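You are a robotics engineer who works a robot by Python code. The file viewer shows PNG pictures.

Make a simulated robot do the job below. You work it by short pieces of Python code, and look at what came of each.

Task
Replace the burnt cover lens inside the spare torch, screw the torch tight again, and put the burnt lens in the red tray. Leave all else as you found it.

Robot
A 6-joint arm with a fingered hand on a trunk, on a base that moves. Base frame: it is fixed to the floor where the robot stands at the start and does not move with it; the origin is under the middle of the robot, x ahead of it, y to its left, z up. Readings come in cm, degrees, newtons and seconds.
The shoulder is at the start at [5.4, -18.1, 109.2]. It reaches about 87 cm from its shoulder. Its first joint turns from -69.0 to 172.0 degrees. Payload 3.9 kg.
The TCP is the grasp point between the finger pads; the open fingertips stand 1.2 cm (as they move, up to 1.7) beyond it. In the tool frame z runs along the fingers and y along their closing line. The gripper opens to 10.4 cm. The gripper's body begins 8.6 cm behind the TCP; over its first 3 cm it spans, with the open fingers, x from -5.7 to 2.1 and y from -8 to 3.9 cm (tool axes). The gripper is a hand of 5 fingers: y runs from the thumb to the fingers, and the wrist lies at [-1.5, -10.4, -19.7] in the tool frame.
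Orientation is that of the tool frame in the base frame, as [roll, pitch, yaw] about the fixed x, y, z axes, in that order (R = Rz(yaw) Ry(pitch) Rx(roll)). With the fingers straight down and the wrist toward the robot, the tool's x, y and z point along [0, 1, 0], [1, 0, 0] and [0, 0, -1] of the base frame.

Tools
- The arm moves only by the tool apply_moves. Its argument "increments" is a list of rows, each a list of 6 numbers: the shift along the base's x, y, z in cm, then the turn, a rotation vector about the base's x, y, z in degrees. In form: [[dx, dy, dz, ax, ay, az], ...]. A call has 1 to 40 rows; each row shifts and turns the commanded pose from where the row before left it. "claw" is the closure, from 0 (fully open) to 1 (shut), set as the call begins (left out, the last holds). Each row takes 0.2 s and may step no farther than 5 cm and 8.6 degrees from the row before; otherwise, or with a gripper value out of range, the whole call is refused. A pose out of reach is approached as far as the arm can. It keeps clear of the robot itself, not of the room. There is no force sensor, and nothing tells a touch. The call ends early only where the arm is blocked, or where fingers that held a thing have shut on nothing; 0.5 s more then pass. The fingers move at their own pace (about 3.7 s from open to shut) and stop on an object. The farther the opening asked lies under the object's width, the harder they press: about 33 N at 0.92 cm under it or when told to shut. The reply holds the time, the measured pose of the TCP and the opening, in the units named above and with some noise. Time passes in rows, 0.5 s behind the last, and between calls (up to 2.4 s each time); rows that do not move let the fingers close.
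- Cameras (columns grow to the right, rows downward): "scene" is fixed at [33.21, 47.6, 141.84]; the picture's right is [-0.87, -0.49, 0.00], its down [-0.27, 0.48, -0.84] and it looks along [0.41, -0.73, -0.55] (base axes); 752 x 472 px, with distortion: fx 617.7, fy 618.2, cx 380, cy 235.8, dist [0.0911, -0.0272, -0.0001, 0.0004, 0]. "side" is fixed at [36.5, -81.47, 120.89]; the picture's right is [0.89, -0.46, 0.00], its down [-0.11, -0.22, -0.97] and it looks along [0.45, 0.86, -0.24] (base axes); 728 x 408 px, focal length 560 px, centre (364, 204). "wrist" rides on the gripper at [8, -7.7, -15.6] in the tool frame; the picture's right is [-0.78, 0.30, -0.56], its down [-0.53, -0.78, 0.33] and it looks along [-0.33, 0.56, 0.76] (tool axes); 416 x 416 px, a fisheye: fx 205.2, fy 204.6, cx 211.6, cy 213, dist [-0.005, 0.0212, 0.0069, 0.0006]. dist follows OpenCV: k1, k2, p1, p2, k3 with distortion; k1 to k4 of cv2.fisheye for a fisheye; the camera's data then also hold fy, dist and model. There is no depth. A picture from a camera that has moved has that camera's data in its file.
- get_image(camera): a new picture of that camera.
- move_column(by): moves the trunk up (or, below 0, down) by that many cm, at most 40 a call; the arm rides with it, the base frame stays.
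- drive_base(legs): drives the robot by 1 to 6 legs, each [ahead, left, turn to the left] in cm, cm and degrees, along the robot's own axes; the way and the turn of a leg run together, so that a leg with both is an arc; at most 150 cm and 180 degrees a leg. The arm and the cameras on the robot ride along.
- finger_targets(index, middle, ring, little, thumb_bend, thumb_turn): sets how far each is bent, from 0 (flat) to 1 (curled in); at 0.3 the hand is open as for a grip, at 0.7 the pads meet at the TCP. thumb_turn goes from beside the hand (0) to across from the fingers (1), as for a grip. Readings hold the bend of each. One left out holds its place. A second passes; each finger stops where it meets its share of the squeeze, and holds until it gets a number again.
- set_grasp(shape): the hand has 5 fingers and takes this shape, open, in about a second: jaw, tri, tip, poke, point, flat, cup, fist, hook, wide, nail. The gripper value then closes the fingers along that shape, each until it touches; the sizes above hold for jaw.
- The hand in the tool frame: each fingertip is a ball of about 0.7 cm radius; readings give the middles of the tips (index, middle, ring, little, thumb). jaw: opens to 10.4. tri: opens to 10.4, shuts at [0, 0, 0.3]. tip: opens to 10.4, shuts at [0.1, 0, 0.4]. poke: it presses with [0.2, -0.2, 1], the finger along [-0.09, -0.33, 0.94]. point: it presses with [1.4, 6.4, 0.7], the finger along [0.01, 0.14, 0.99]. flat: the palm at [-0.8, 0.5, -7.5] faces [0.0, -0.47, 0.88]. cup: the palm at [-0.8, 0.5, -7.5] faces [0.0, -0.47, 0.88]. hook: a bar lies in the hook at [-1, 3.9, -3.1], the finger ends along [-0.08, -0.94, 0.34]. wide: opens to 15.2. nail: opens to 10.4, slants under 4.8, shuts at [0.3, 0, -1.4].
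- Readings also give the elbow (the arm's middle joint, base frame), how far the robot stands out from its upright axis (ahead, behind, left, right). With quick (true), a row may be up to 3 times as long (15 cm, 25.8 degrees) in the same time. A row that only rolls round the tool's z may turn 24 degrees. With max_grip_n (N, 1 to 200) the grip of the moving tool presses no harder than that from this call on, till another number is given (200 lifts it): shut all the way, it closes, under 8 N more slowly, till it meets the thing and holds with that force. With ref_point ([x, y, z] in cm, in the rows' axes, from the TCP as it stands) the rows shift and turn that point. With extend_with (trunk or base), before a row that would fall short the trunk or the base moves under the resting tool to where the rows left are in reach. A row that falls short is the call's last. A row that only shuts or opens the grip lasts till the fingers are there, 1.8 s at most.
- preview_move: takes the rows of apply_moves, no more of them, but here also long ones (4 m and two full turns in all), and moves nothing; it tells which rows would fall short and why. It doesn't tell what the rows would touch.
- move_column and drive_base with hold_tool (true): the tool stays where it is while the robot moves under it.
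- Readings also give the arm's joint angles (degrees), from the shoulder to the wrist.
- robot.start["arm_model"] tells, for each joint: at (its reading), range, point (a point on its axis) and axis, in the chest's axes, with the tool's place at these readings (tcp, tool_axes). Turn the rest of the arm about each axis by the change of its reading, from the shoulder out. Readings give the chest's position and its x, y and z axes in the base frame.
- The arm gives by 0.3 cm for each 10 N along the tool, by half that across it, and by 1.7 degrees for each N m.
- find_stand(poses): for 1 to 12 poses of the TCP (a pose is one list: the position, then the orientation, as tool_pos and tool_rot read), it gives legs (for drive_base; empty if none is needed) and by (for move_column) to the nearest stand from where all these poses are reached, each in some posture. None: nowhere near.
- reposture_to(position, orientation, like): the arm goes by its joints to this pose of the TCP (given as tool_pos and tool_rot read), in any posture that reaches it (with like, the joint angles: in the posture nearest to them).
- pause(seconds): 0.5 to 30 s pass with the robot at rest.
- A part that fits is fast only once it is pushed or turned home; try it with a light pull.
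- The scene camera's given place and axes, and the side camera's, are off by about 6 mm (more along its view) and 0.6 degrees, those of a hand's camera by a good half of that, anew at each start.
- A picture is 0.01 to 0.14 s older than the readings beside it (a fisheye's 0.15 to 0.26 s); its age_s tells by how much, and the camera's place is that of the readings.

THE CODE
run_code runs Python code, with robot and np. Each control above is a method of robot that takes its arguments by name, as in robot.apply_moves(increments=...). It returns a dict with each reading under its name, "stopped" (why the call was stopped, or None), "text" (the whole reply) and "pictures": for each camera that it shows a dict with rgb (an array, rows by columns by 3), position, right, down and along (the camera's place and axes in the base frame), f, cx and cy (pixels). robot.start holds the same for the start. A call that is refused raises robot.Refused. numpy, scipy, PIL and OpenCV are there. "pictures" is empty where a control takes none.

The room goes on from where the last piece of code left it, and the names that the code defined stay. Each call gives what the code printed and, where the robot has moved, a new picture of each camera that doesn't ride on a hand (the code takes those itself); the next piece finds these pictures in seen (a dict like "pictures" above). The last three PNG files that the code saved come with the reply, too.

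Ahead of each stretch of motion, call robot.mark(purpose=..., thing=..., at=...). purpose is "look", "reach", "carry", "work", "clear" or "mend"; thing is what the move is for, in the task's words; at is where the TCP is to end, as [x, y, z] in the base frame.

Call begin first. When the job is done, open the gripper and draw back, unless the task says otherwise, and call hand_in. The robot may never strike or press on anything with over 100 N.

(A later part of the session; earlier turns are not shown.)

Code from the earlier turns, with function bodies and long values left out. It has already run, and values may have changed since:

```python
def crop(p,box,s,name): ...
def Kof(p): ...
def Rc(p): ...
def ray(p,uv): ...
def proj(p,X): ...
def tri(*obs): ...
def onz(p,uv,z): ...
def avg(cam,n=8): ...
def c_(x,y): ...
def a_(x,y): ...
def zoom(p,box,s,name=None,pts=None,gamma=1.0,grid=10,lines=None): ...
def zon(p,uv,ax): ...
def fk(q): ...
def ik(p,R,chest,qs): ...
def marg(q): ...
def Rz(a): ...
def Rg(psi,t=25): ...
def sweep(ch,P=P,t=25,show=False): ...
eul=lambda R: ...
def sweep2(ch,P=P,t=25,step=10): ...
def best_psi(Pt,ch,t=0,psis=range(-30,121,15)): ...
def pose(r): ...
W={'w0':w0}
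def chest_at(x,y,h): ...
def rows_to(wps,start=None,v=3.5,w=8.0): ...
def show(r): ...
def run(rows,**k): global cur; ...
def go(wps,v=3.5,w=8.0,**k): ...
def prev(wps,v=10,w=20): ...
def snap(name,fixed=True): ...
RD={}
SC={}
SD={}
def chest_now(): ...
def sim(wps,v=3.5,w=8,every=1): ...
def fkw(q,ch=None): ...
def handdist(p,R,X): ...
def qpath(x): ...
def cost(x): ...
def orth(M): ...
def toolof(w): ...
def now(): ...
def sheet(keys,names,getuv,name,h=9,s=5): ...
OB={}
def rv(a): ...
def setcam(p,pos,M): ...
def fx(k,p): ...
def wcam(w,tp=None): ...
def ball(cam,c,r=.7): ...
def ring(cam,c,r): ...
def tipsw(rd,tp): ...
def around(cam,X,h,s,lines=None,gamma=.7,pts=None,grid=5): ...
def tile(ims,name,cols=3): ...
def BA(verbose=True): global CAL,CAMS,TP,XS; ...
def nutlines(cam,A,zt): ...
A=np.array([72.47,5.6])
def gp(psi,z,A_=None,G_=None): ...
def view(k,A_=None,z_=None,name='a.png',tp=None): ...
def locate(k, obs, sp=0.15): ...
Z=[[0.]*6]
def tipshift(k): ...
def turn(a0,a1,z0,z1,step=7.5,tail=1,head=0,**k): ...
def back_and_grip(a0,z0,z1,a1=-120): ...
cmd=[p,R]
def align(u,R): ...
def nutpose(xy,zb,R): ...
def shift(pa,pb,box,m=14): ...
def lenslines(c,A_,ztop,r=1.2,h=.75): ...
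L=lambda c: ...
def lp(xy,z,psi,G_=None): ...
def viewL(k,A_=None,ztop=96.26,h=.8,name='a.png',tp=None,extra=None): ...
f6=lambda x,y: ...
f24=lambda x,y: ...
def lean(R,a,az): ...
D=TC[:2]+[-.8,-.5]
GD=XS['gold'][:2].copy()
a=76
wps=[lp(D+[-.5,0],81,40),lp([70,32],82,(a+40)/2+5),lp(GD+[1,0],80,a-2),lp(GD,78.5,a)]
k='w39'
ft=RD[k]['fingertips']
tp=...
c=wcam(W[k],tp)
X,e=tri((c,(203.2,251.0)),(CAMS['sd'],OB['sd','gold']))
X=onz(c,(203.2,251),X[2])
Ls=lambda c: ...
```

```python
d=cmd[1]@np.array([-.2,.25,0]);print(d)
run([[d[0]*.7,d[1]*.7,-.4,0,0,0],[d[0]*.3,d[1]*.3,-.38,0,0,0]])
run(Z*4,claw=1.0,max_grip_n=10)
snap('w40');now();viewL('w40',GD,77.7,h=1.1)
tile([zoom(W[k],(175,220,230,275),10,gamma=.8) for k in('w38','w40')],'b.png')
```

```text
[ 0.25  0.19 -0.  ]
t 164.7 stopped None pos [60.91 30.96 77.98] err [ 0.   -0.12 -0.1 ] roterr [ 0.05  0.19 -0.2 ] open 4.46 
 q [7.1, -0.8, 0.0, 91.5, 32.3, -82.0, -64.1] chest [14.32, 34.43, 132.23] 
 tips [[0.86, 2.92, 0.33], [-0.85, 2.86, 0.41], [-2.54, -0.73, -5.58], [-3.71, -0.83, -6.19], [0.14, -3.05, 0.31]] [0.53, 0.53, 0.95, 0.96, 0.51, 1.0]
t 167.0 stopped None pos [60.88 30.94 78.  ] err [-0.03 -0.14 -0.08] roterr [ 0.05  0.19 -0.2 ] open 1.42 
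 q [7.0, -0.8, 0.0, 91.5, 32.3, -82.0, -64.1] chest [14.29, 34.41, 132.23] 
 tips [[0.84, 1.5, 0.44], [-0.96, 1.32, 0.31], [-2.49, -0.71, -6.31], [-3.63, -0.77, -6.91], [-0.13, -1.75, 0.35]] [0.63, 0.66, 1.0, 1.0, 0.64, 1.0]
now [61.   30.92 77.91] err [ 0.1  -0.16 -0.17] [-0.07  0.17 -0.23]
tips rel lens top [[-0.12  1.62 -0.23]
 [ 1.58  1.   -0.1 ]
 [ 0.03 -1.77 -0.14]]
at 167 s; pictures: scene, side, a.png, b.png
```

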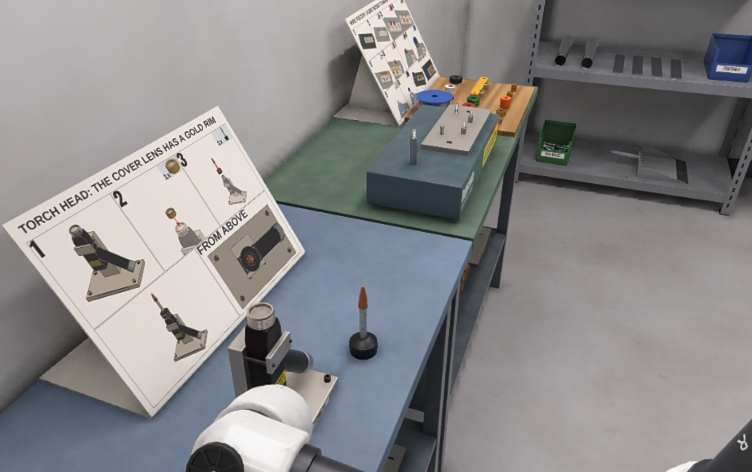

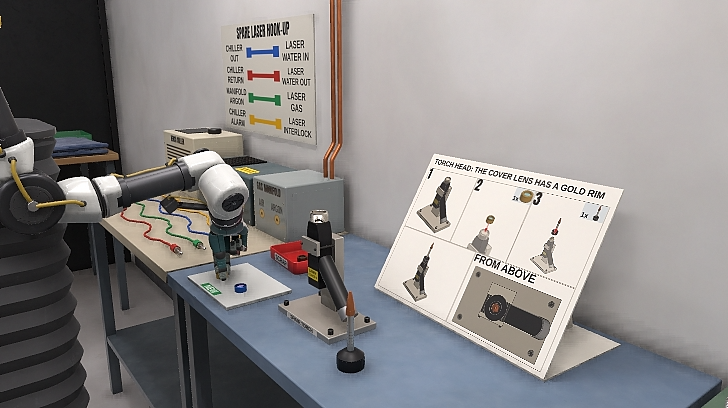

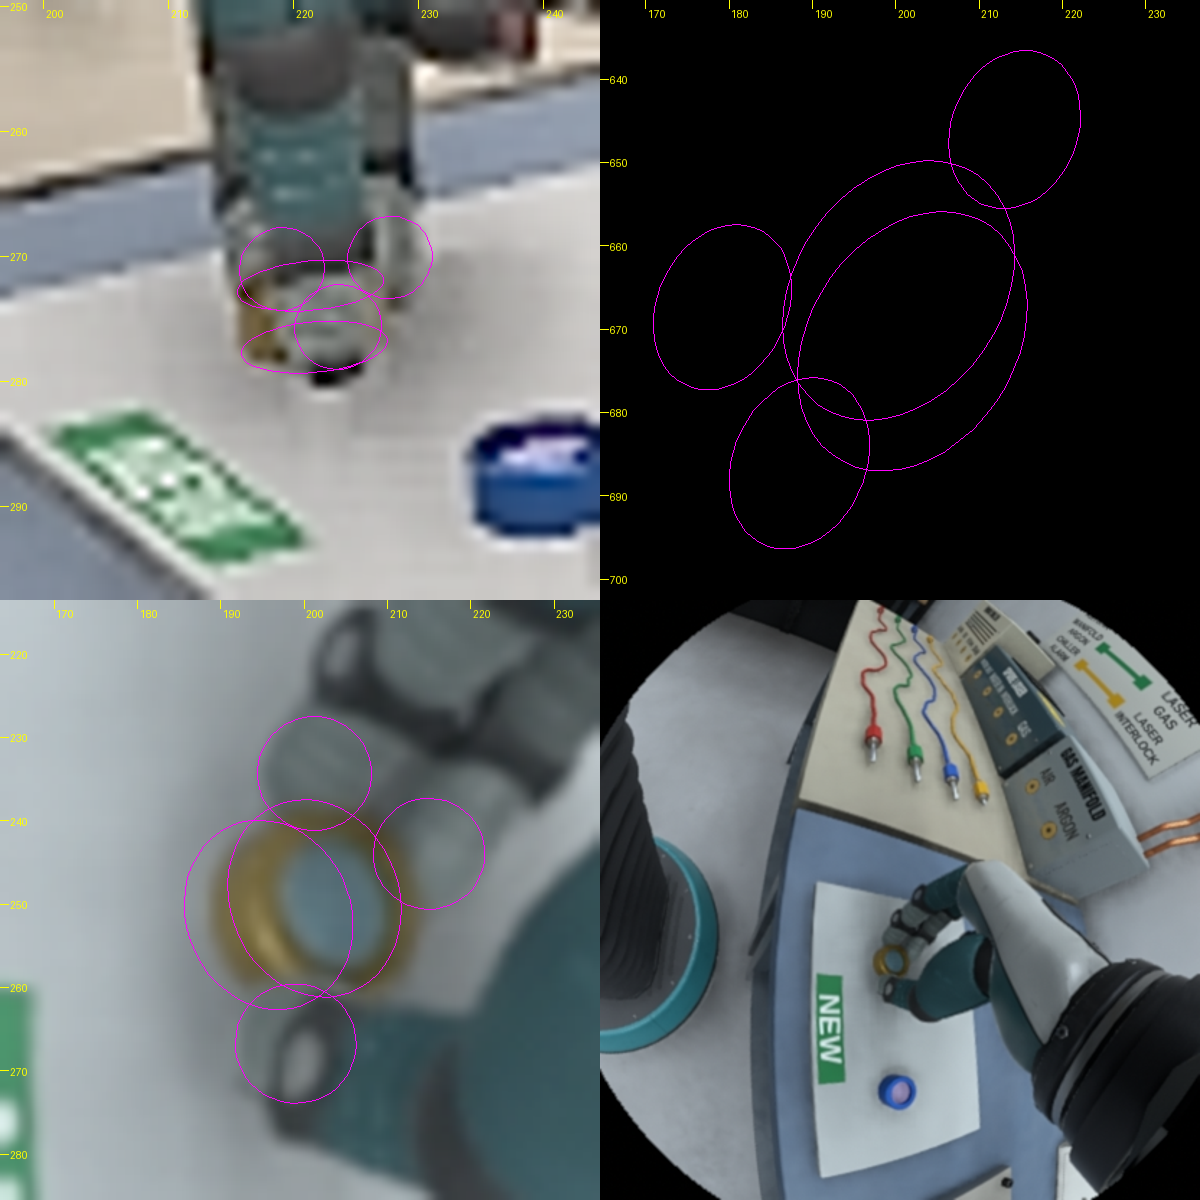

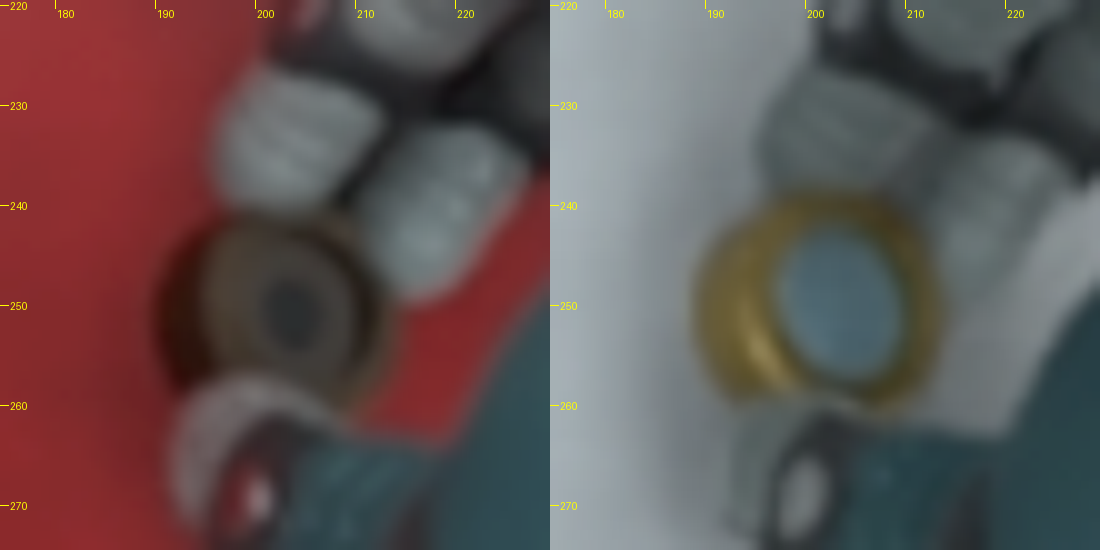

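```python
robot.mark(purpose='carry',thing='new cover lens (gold rim)',at=[72.4,5.6,96.5])
cmd[0]=cmd[0]+np.array([-.08,-.1,-.05])
p0=cmd[0].copy()
wps=[(p0+[0,0,.5],cmd[1]),(p0+[.1,-.1,2],cmd[1]),lp([63,27],86,68),lp([67,19],95,48),lp([71,10],99.3,22),lp(A,98.6,10),lp(A,97.4,10),lp(A,96.95,10)]
pv=robot.preview_move(increments=rows_to(wps,v=3.3,w=7))['text'];print(pv)
if pv.startswith('every'):
    run(rows_to(wps,v=3.3,w=7)+Z*2)
    snap('w41');now();viewL('w41',A,97.1,h=1.05)
    tile([zoom(W[k],(175,220,230,275),10,gamma=.8) for k in('w40','w41')],'b.png')
```

```text
every row is in reach
fingertips at the last pose, as now bent (base frame): [[73.7, 6.8, 96.8], [73.8, 5.0, 97.0], [72.1, 3.0, 103.6], [72.2, 1.9, 104.2], [70.7, 5.2, 97.0]]
t 170.9 stopped None pos [72.42  5.56 97.29] err [ 0.03 -0.03 -0.02] roterr [ 0.23 -0.16 -0.3 ] open 1.36 
 q [9.0, 38.2, 0.0, 107.1, 33.1, -75.8, 12.6] chest [14.27, 34.18, 132.22] 
 tips [[0.84, 1.5, 0.44], [-0.96, 1.32, 0.31], [-2.5, -0.41, -6.52], [-3.7, -0.63, -7.16], [0.01, -1.74, 0.32]] [0.63, 0.66, 1.0, 1.0, 0.64, 1.0]
now [72.49  5.45 97.24] err [ 0.1  -0.14 -0.07] [ 0.13 -0.13 -0.29]
tips rel lens top [[ 1.36  0.93 -0.29]
 [ 1.48 -0.88 -0.17]
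 [-1.7  -0.44 -0.18]]
at 171 s; pictures: scene, side, a.png, b.png
```

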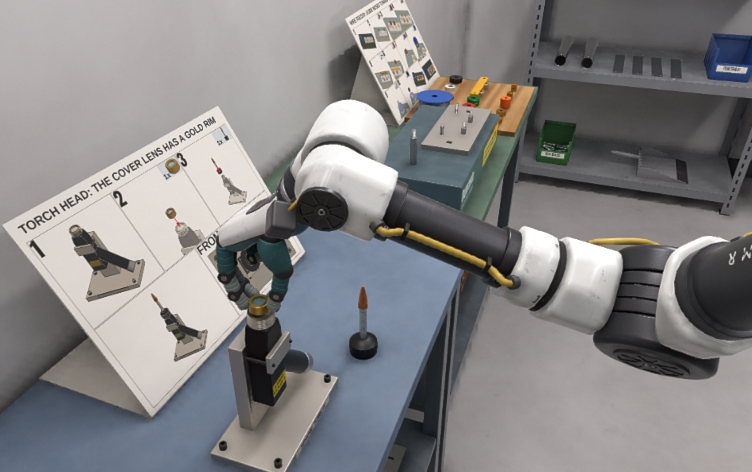

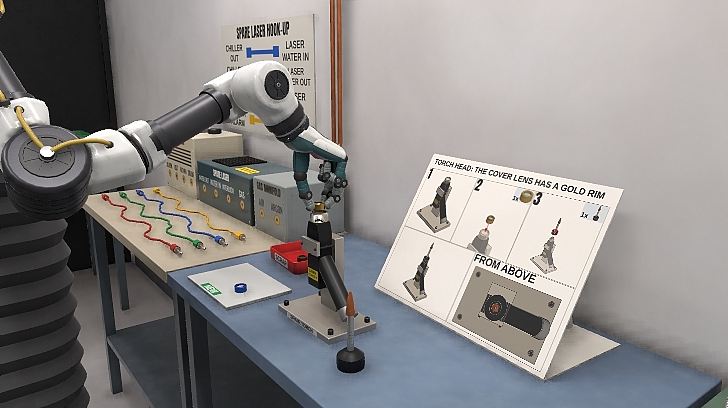

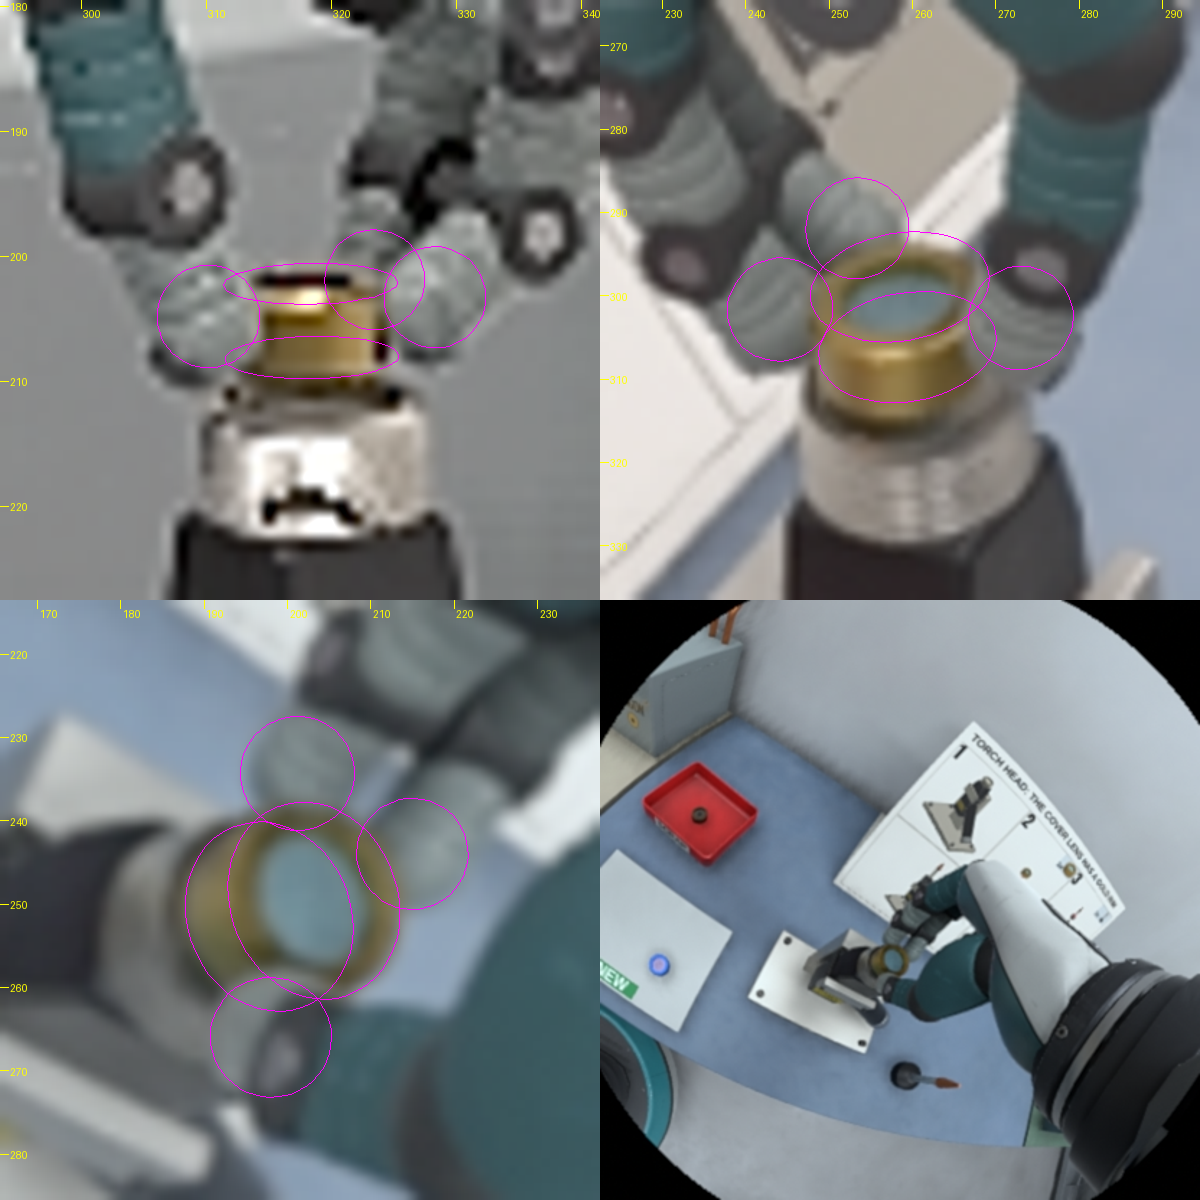

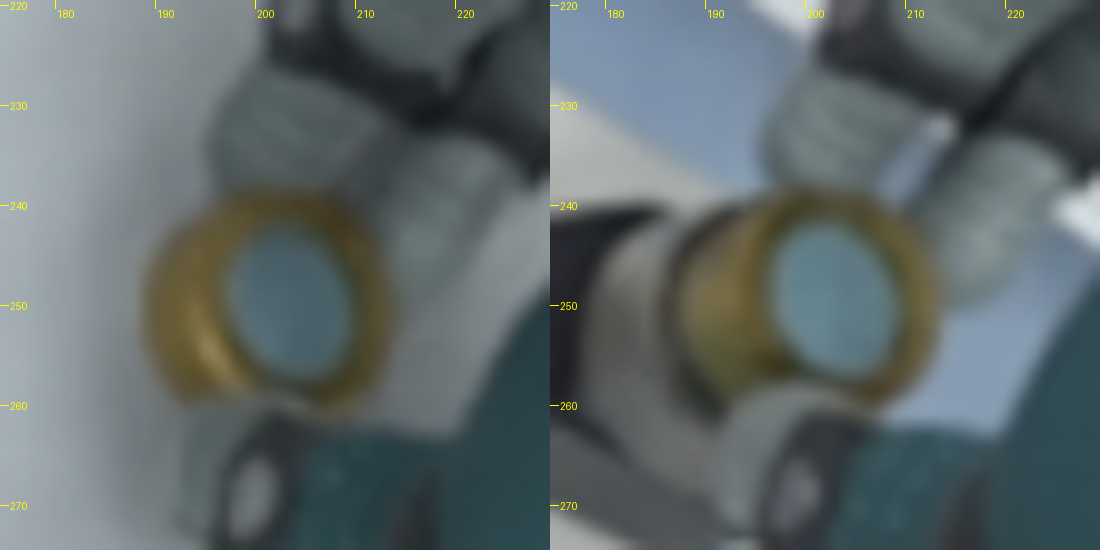

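```python
def gold(p):
    a=p['rgb'].astype(float);g=np.clip(((a[...,0]+a[...,1])/2-a[...,2])/(a.mean(-1)+10)*300+40,0,255)
    q=dict(p);q['rgb']=np.repeat(g[...,None],3,-1).astype(np.uint8);return q
bx=(243,289,277,323)
tile([zoom(SC['w34'],bx,17,gamma=.8,grid=5),zoom(SC['w38'],bx,17,gamma=1,grid=5),zoom(SC['w41'],bx,17,gamma=.8,grid=5),zoom(gold(SC['w41']),bx,17,grid=5)],'a.png',2)
bx=(305,196,331,222)
tile([zoom(SD['w34'],bx,22,gamma=.8,grid=5),zoom(SD['w39'],bx,22,gamma=1,grid=5),zoom(SD['w41'],bx,22,gamma=.8,grid=5),zoom(gold(SD['w41']),bx,22,grid=5)],'b.png',2)
bx=(172,228,220,276)
tile([zoom(W['w35'],bx,12,gamma=.6,grid=5),zoom(W['w41'],bx,12,gamma=.6,grid=5),zoom(gold(W['w35']),bx,12,grid=5),zoom(gold(W['w41']),bx,12,grid=5)],'c.png',2)
print(shift(W['w35'],W['w41'],(145,226,184,275),6))
```

```text
(array([0.1, 0. ]), 0.9960415363311768)
at 171 s; pictures: a.png, b.png, c.png
```

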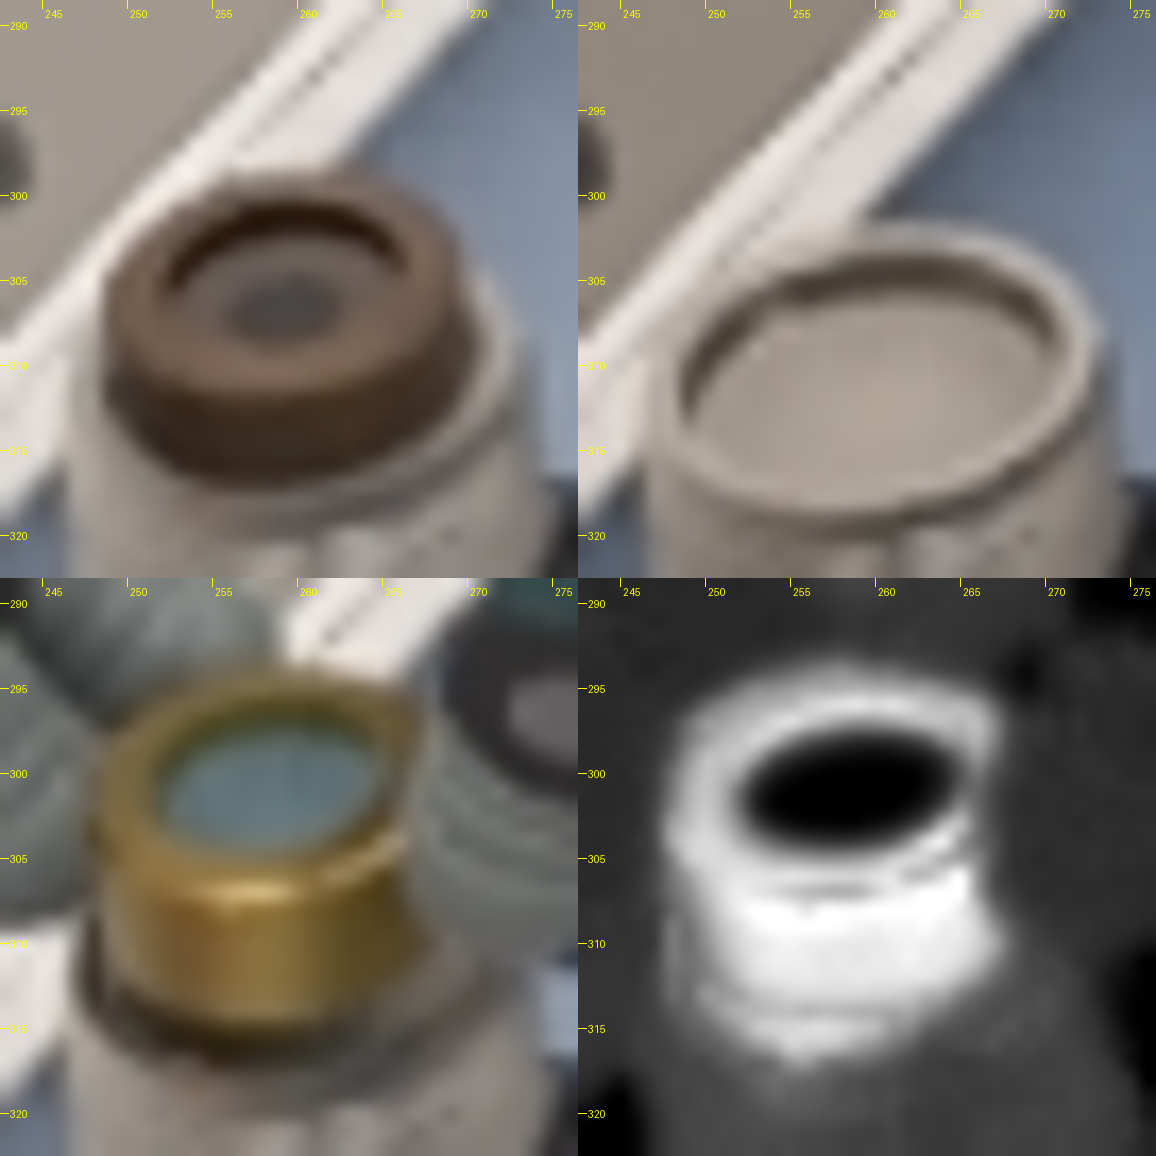

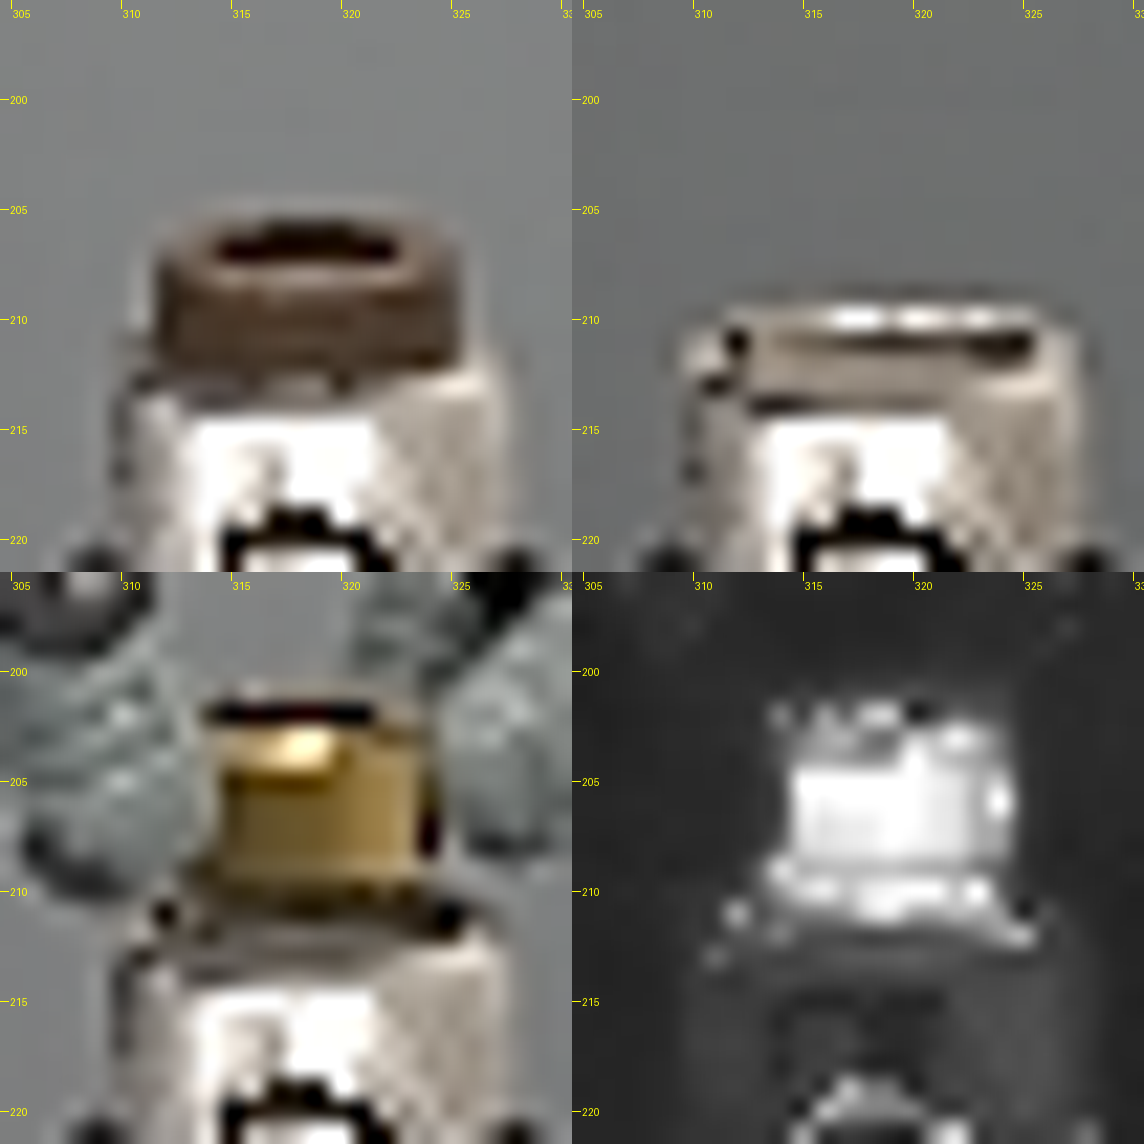

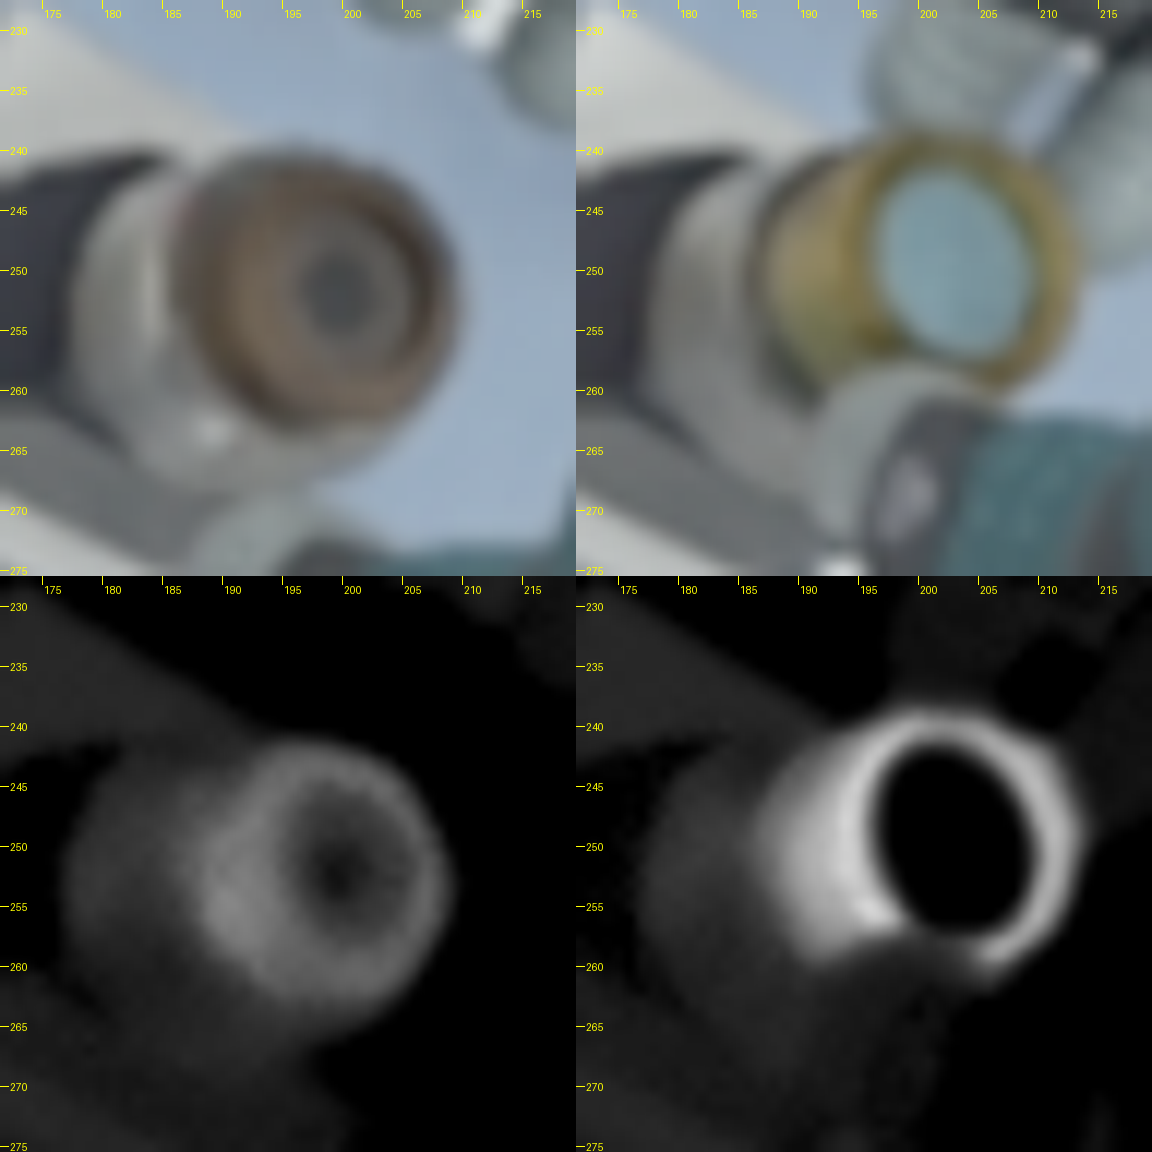

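```python
def jac(c,X): return np.array([(proj(c,X+.05*e)-proj(c,X-.05*e))[0]/.1 for e in np.eye(3)]).T
def solve3(obs,X):
    J=np.vstack([jac(c,X) for c,_ in obs]);b=np.concatenate([d for _,d in obs]);s=np.linalg.lstsq(J,b,rcond=None)[0];print(np.round(s,3),'res',J@s-b);return s
X=np.r_[A,96.6]
dl=solve3([(CAMS['sc'],[-.6,-4.75]),(CAMS['sd'],[-.8,-4.7]),(wcam(W['w41']),[3.1,-2.05])],X)
print(dl*10)
```

```text
[-0.07  0.12  0.82] res [-0.31 -0.1   0.06 -0.02 -0.1   0.31]
[-0.7   1.25  8.22]
at 171 s; pictures: none, as the robot has not moved
```

```python
run([[.03,-.11,-.15,0,0,0],[.015,-.055,-.15,0,0,0]]+Z*2)
snap('w42');now()
def lensmove(k0,k1):
    a=shift(SC[k0],SC[k1],(240,288,278,308),8);b=shift(SD[k0],SD[k1],(300,190,338,208),8);c=shift(W[k0],W[k1],(145,226,184,275),8);h=shift(W[k0],W[k1],(192,239,212,259),4)
    print(a,b,c,'in hand',h)
    J=np.vstack([jac(CAMS['sc'],X),jac(CAMS['sd'],X),-jac(wcam(W[k0]),np.r_[A,92.5])]);bb=np.r_[a[0],b[0],c[0]];s=np.linalg.lstsq(J,bb,rcond=None)[0];print('moved mm',s*10,'res',J@s-bb);return s
m=lensmove('w41','w42');print('offset mm',(dl+m-[-.02,-.045,0])*10)
def triple(k,name='a.png'): tile([zoom(SC[k],(237,286,283,332),12,gamma=.8,grid=5),zoom(SD[k],(301,192,336,227),15.7,gamma=.8,grid=5),zoom(W[k],(174,226,224,276),11,gamma=.6,grid=5)],name,2)
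triple('w42')
```

```text
t 171.8 stopped None pos [72.47  5.4  96.95] err [ 0.03 -0.02 -0.06] roterr [ 0.23 -0.16 -0.3 ] open 1.36 
 q [8.7, 38.3, 0.0, 106.8, 33.2, -75.1, 12.4] chest [14.26, 34.17, 132.22] 
 tips [[0.84, 1.5, 0.44], [-0.96, 1.32, 0.31], [-2.5, -0.41, -6.52], [-3.7, -0.63, -7.16], [0.01, -1.74, 0.32]] [0.63, 0.66, 1.0, 1.0, 0.64, 1.0]
now [72.3   5.36 96.88] err [-0.14 -0.06 -0.13] [ 0.14 -0.1  -0.27]
(array([0.6, 0.8]), 0.9068135619163513) (array([0.2, 2. ]), 0.9572553038597107) (array([-0.9, -1.1]), 0.9950159192085266) in hand (array([-0.1, -0.2]), 0.9503793716430664)
moved mm [ 0.58 -1.99 -2.73] res [ 0.34 -0.05  0.59 -0.26  0.41  0.1 ]
offset mm [ 0.08 -0.29  5.49]
at 172 s; pictures: scene, side, a.png
```

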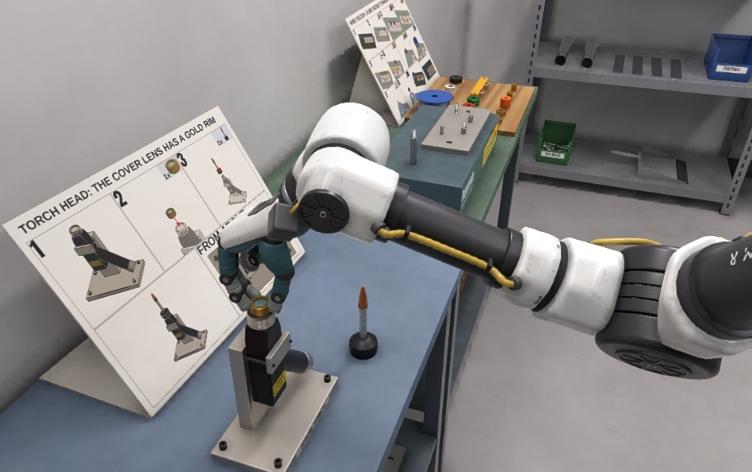

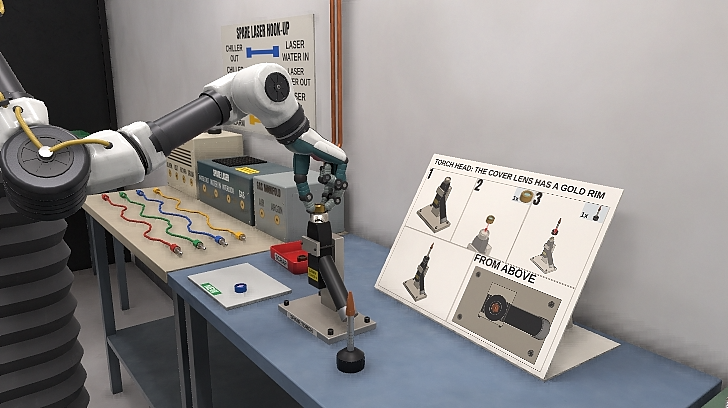

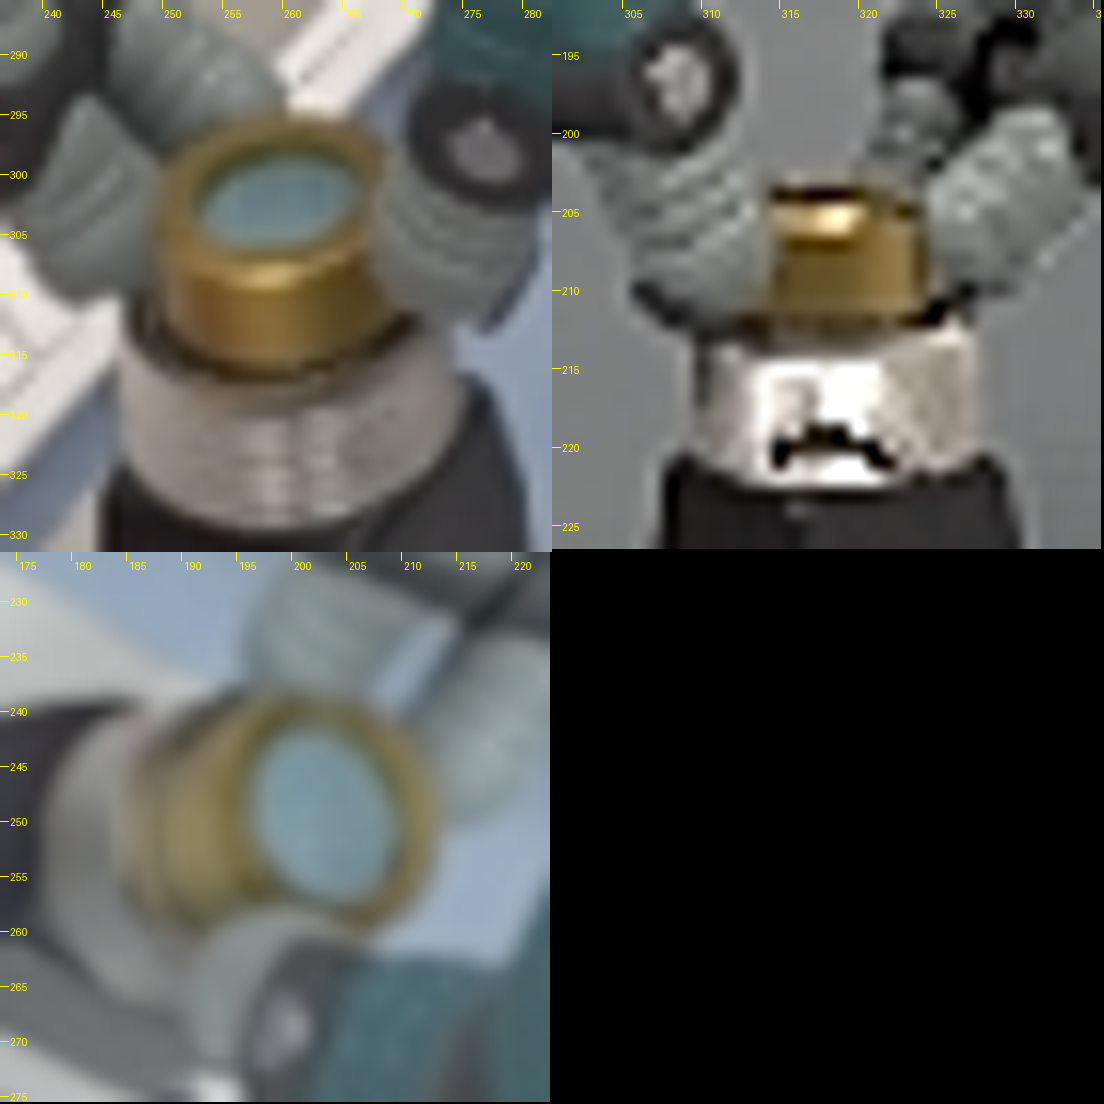

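```python
run([[.06,.01,-.12,0,0,0]]+[[0,0,-.11,0,0,0]]*4+Z*2)
snap('w43');now();m2=lensmove('w42','w43');triple('w43')
```

```text
t 173.4 stopped None pos [72.58  5.54 96.71] err [0.08 0.11 0.26] roterr [ 0.05 -0.3  -0.2 ] open 1.29 
 q [8.9, 37.7, 0.0, 106.1, 32.6, -74.7, 11.8] chest [14.24, 34.22, 132.32] 
 tips [[0.95, 1.46, 0.45], [-0.94, 1.27, 0.4], [-2.5, -0.41, -6.52], [-3.7, -0.63, -7.16], [-0.08, -1.67, 0.33]] [0.63, 0.66, 1.0, 1.0, 0.64, 1.0]
now [72.49  5.33 96.65] err [-0.01 -0.1   0.2 ] [ 0.05 -0.4  -0.3 ]
(array([-1.1,  1.2]), 0.979349672794342) (array([0.8, 1.1]), 0.8835883736610413) (array([0.1, 0.5]), 0.9960472583770752) in hand (array([0.1, 0.2]), 0.9239032864570618)
moved mm [ 1.56 -0.01 -2.24] res [ 0.21 -0.09  0.06  0.06  0.11  0.21]
at 173 s; pictures: scene, side, a.png
```

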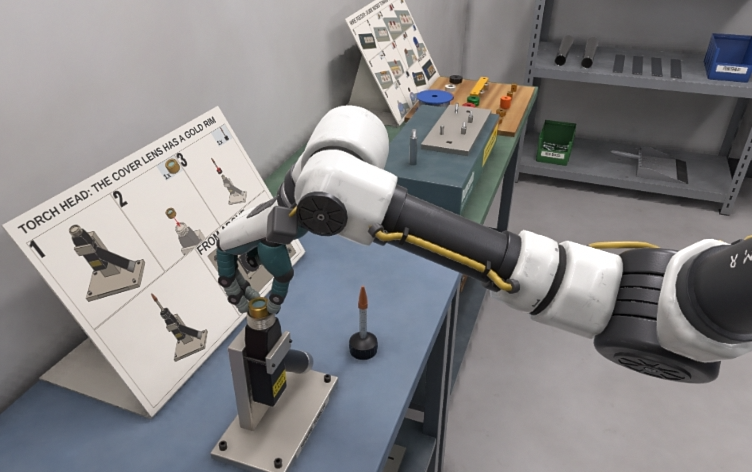

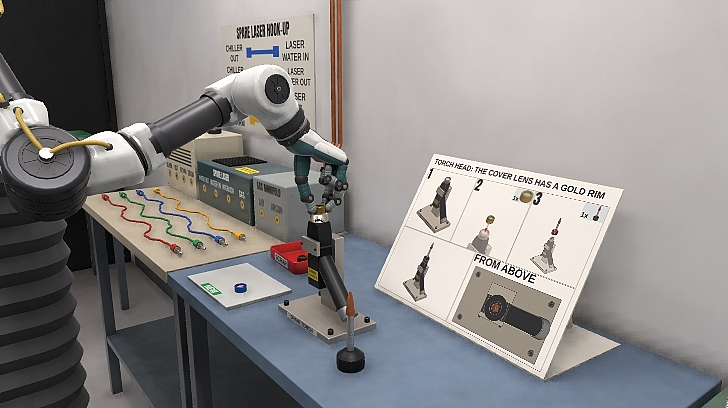

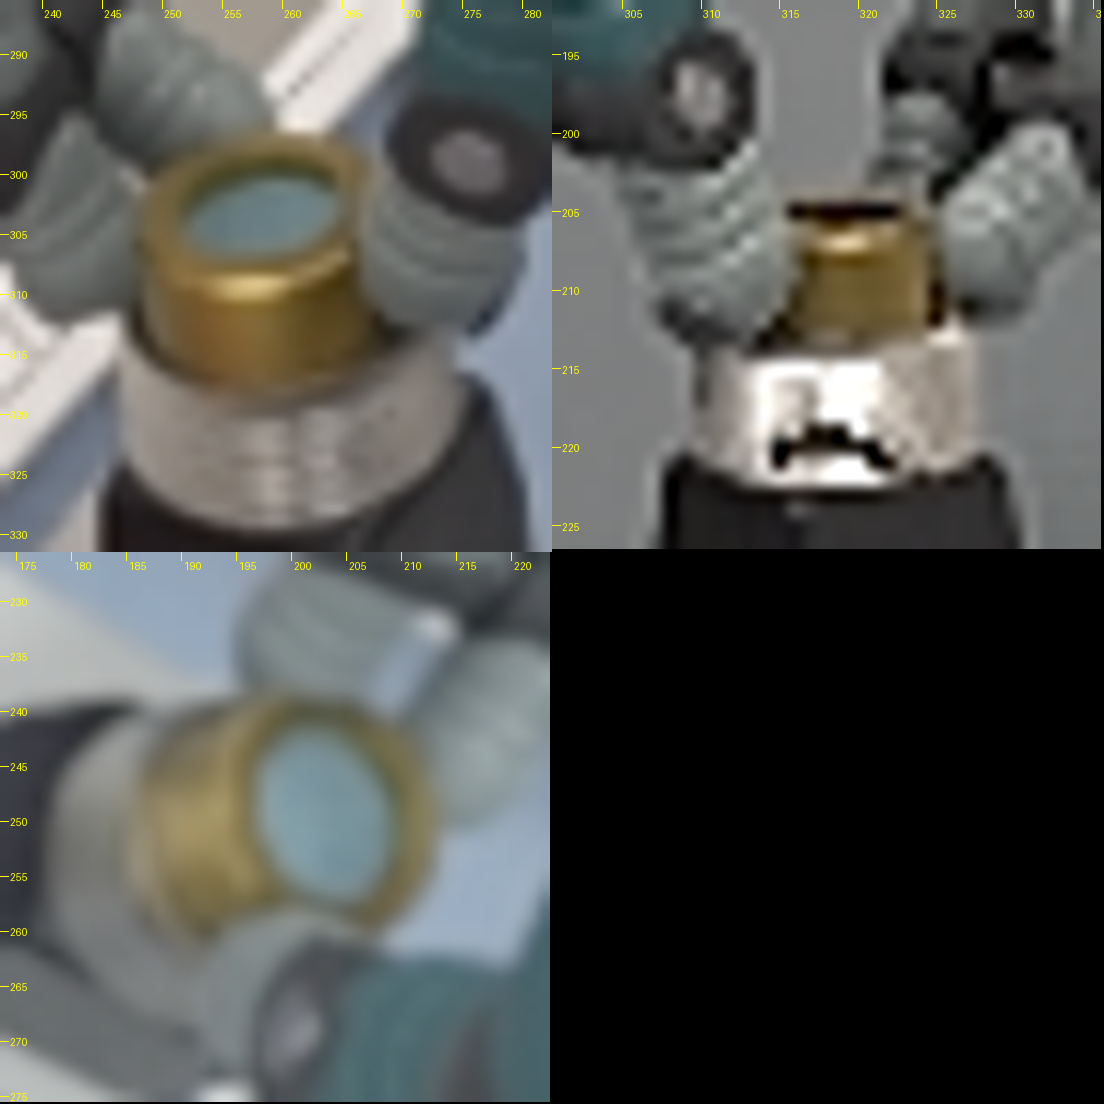

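```python
run([[-.01,-.02,.11,0,0,0],[-.01,-.03,.11,0,0,0]]+Z*2)
snap('w44');now();m3=lensmove('w43','w44');triple('w44')
```

```text
t 174.3 stopped None pos [72.46  5.47 96.71] err [-0.02  0.09  0.04] roterr [ 0.15 -0.28 -0.2 ] open 1.41 
 q [8.7, 38.1, 0.0, 106.4, 33.0, -74.7, 12.2] chest [14.33, 34.3, 132.24] 
 tips [[0.86, 1.61, 0.46], [-0.94, 1.27, 0.4], [-2.5, -0.41, -6.52], [-3.7, -0.63, -7.16], [-0.07, -1.65, 0.28]] [0.63, 0.65, 1.0, 1.0, 0.63, 1.0]
now [72.44  5.27 96.62] err [-0.03 -0.11 -0.05] [ 0.06 -0.2  -0.16]
(array([ 0.2, -0.2]), 0.989516019821167) (array([-0.1, -0.3]), 0.8694112300872803) (array([ 0.1, -0.5]), 0.9973732829093933) in hand (array([ 0. , -0.5]), 0.9680252075195312)
moved mm [-0.49 -0.05  0.44] res [ 0.13  0.01 -0.15  0.09 -0.1   0.21]
at 174 s; pictures: scene, side, a.png
```

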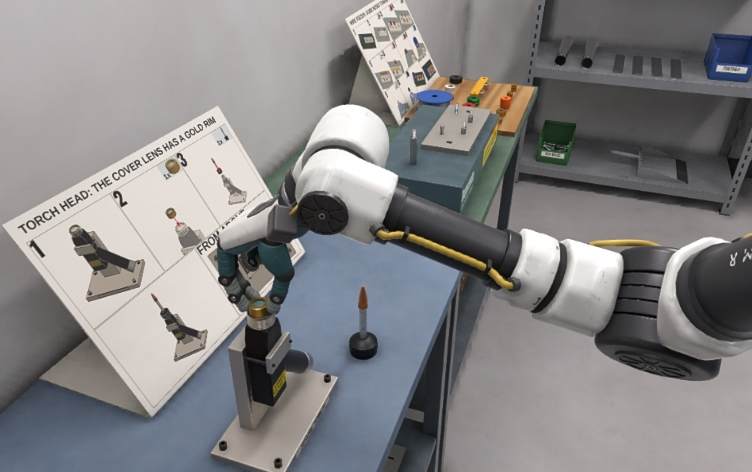

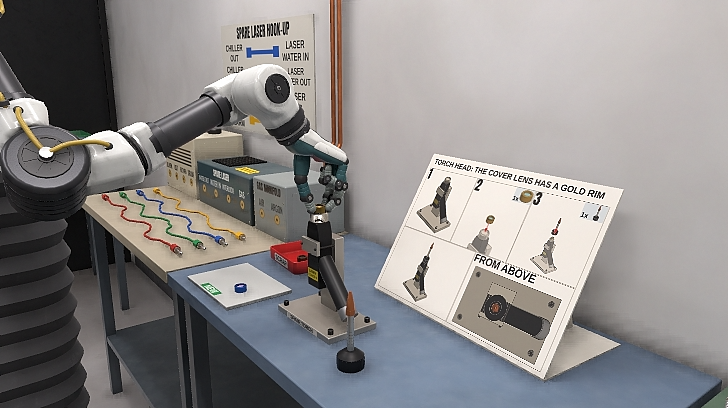

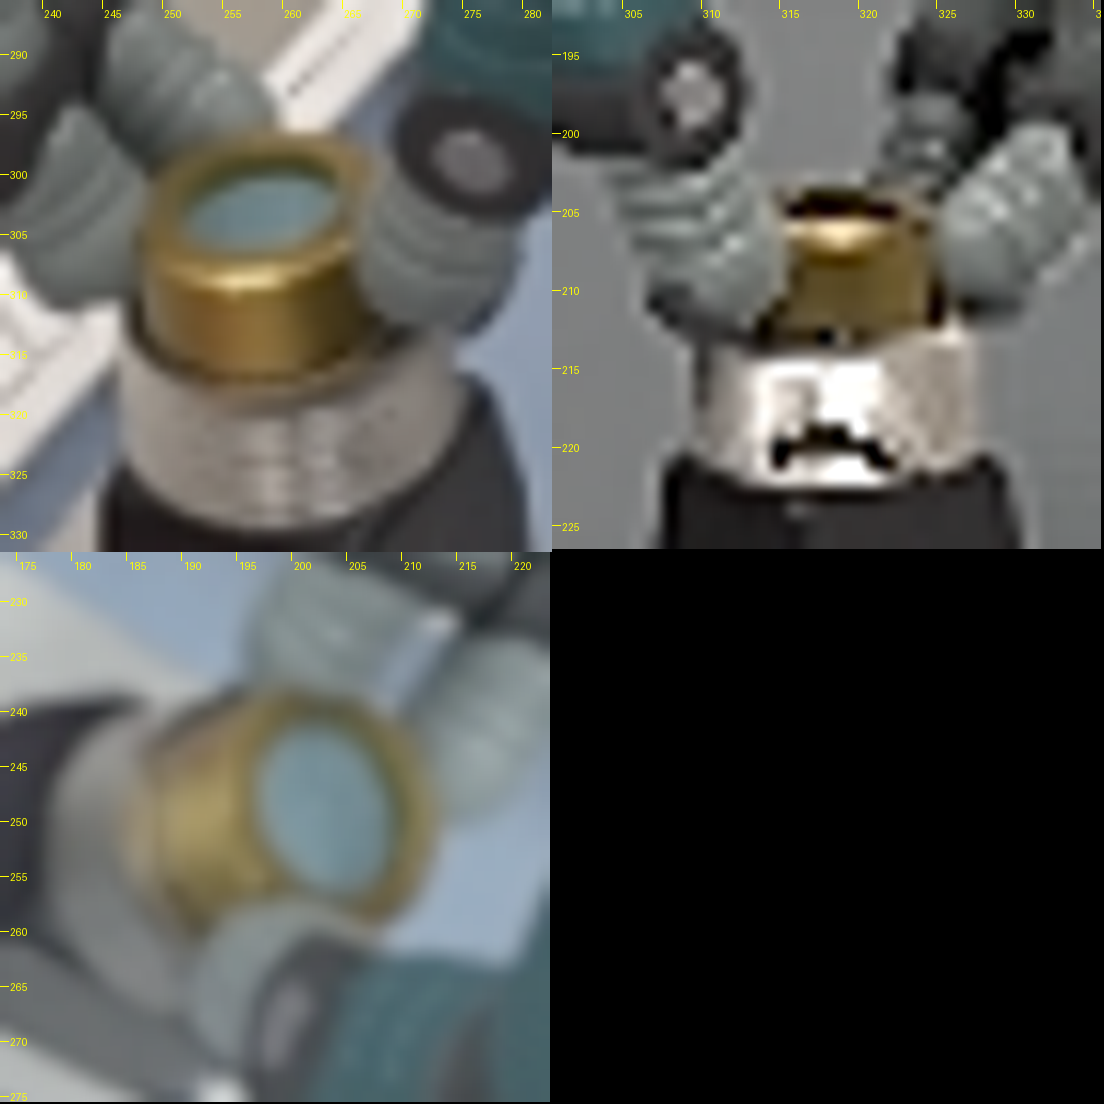

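```python
run([[-.02,-.06,0,0,0,0],[-.02,-.05,-.02,0,0,0],[0,0,-.1,0,0,0]]+Z*2)
snap('w45');now();m4=lensmove('w44','w45');triple('w45')
```

```text
t 175.4 stopped None pos [72.41  5.35 96.62] err [-0.03  0.08  0.07] roterr [ 0.05 -0.3  -0.2 ] open 1.41 
 q [8.5, 38.2, 0.0, 106.4, 33.0, -74.5, 12.2] chest [14.28, 34.33, 132.25] 
 tips [[0.94, 1.49, 0.4], [-0.84, 1.25, 0.37], [-2.5, -0.41, -6.52], [-3.7, -0.63, -7.16], [0.09, -1.68, 0.32]] [0.63, 0.66, 1.0, 1.0, 0.64, 1.0]
now [72.46  5.15 96.6 ] err [ 0.02 -0.12  0.05] [-0.03 -0.31 -0.28]
(array([ 0.8, -0.2]), 0.9652842879295349) (array([-0.4,  0.4]), 0.8994500637054443) (array([ 0.1, -0.9]), 0.9959588050842285) in hand (array([-0.1, -0.1]), 0.9406315088272095)
moved mm [-0.81 -0.59 -0.12] res [ 0.1   0.22  0.1  -0.21 -0.1   0.03]
at 175 s; pictures: scene, side, a.png
```

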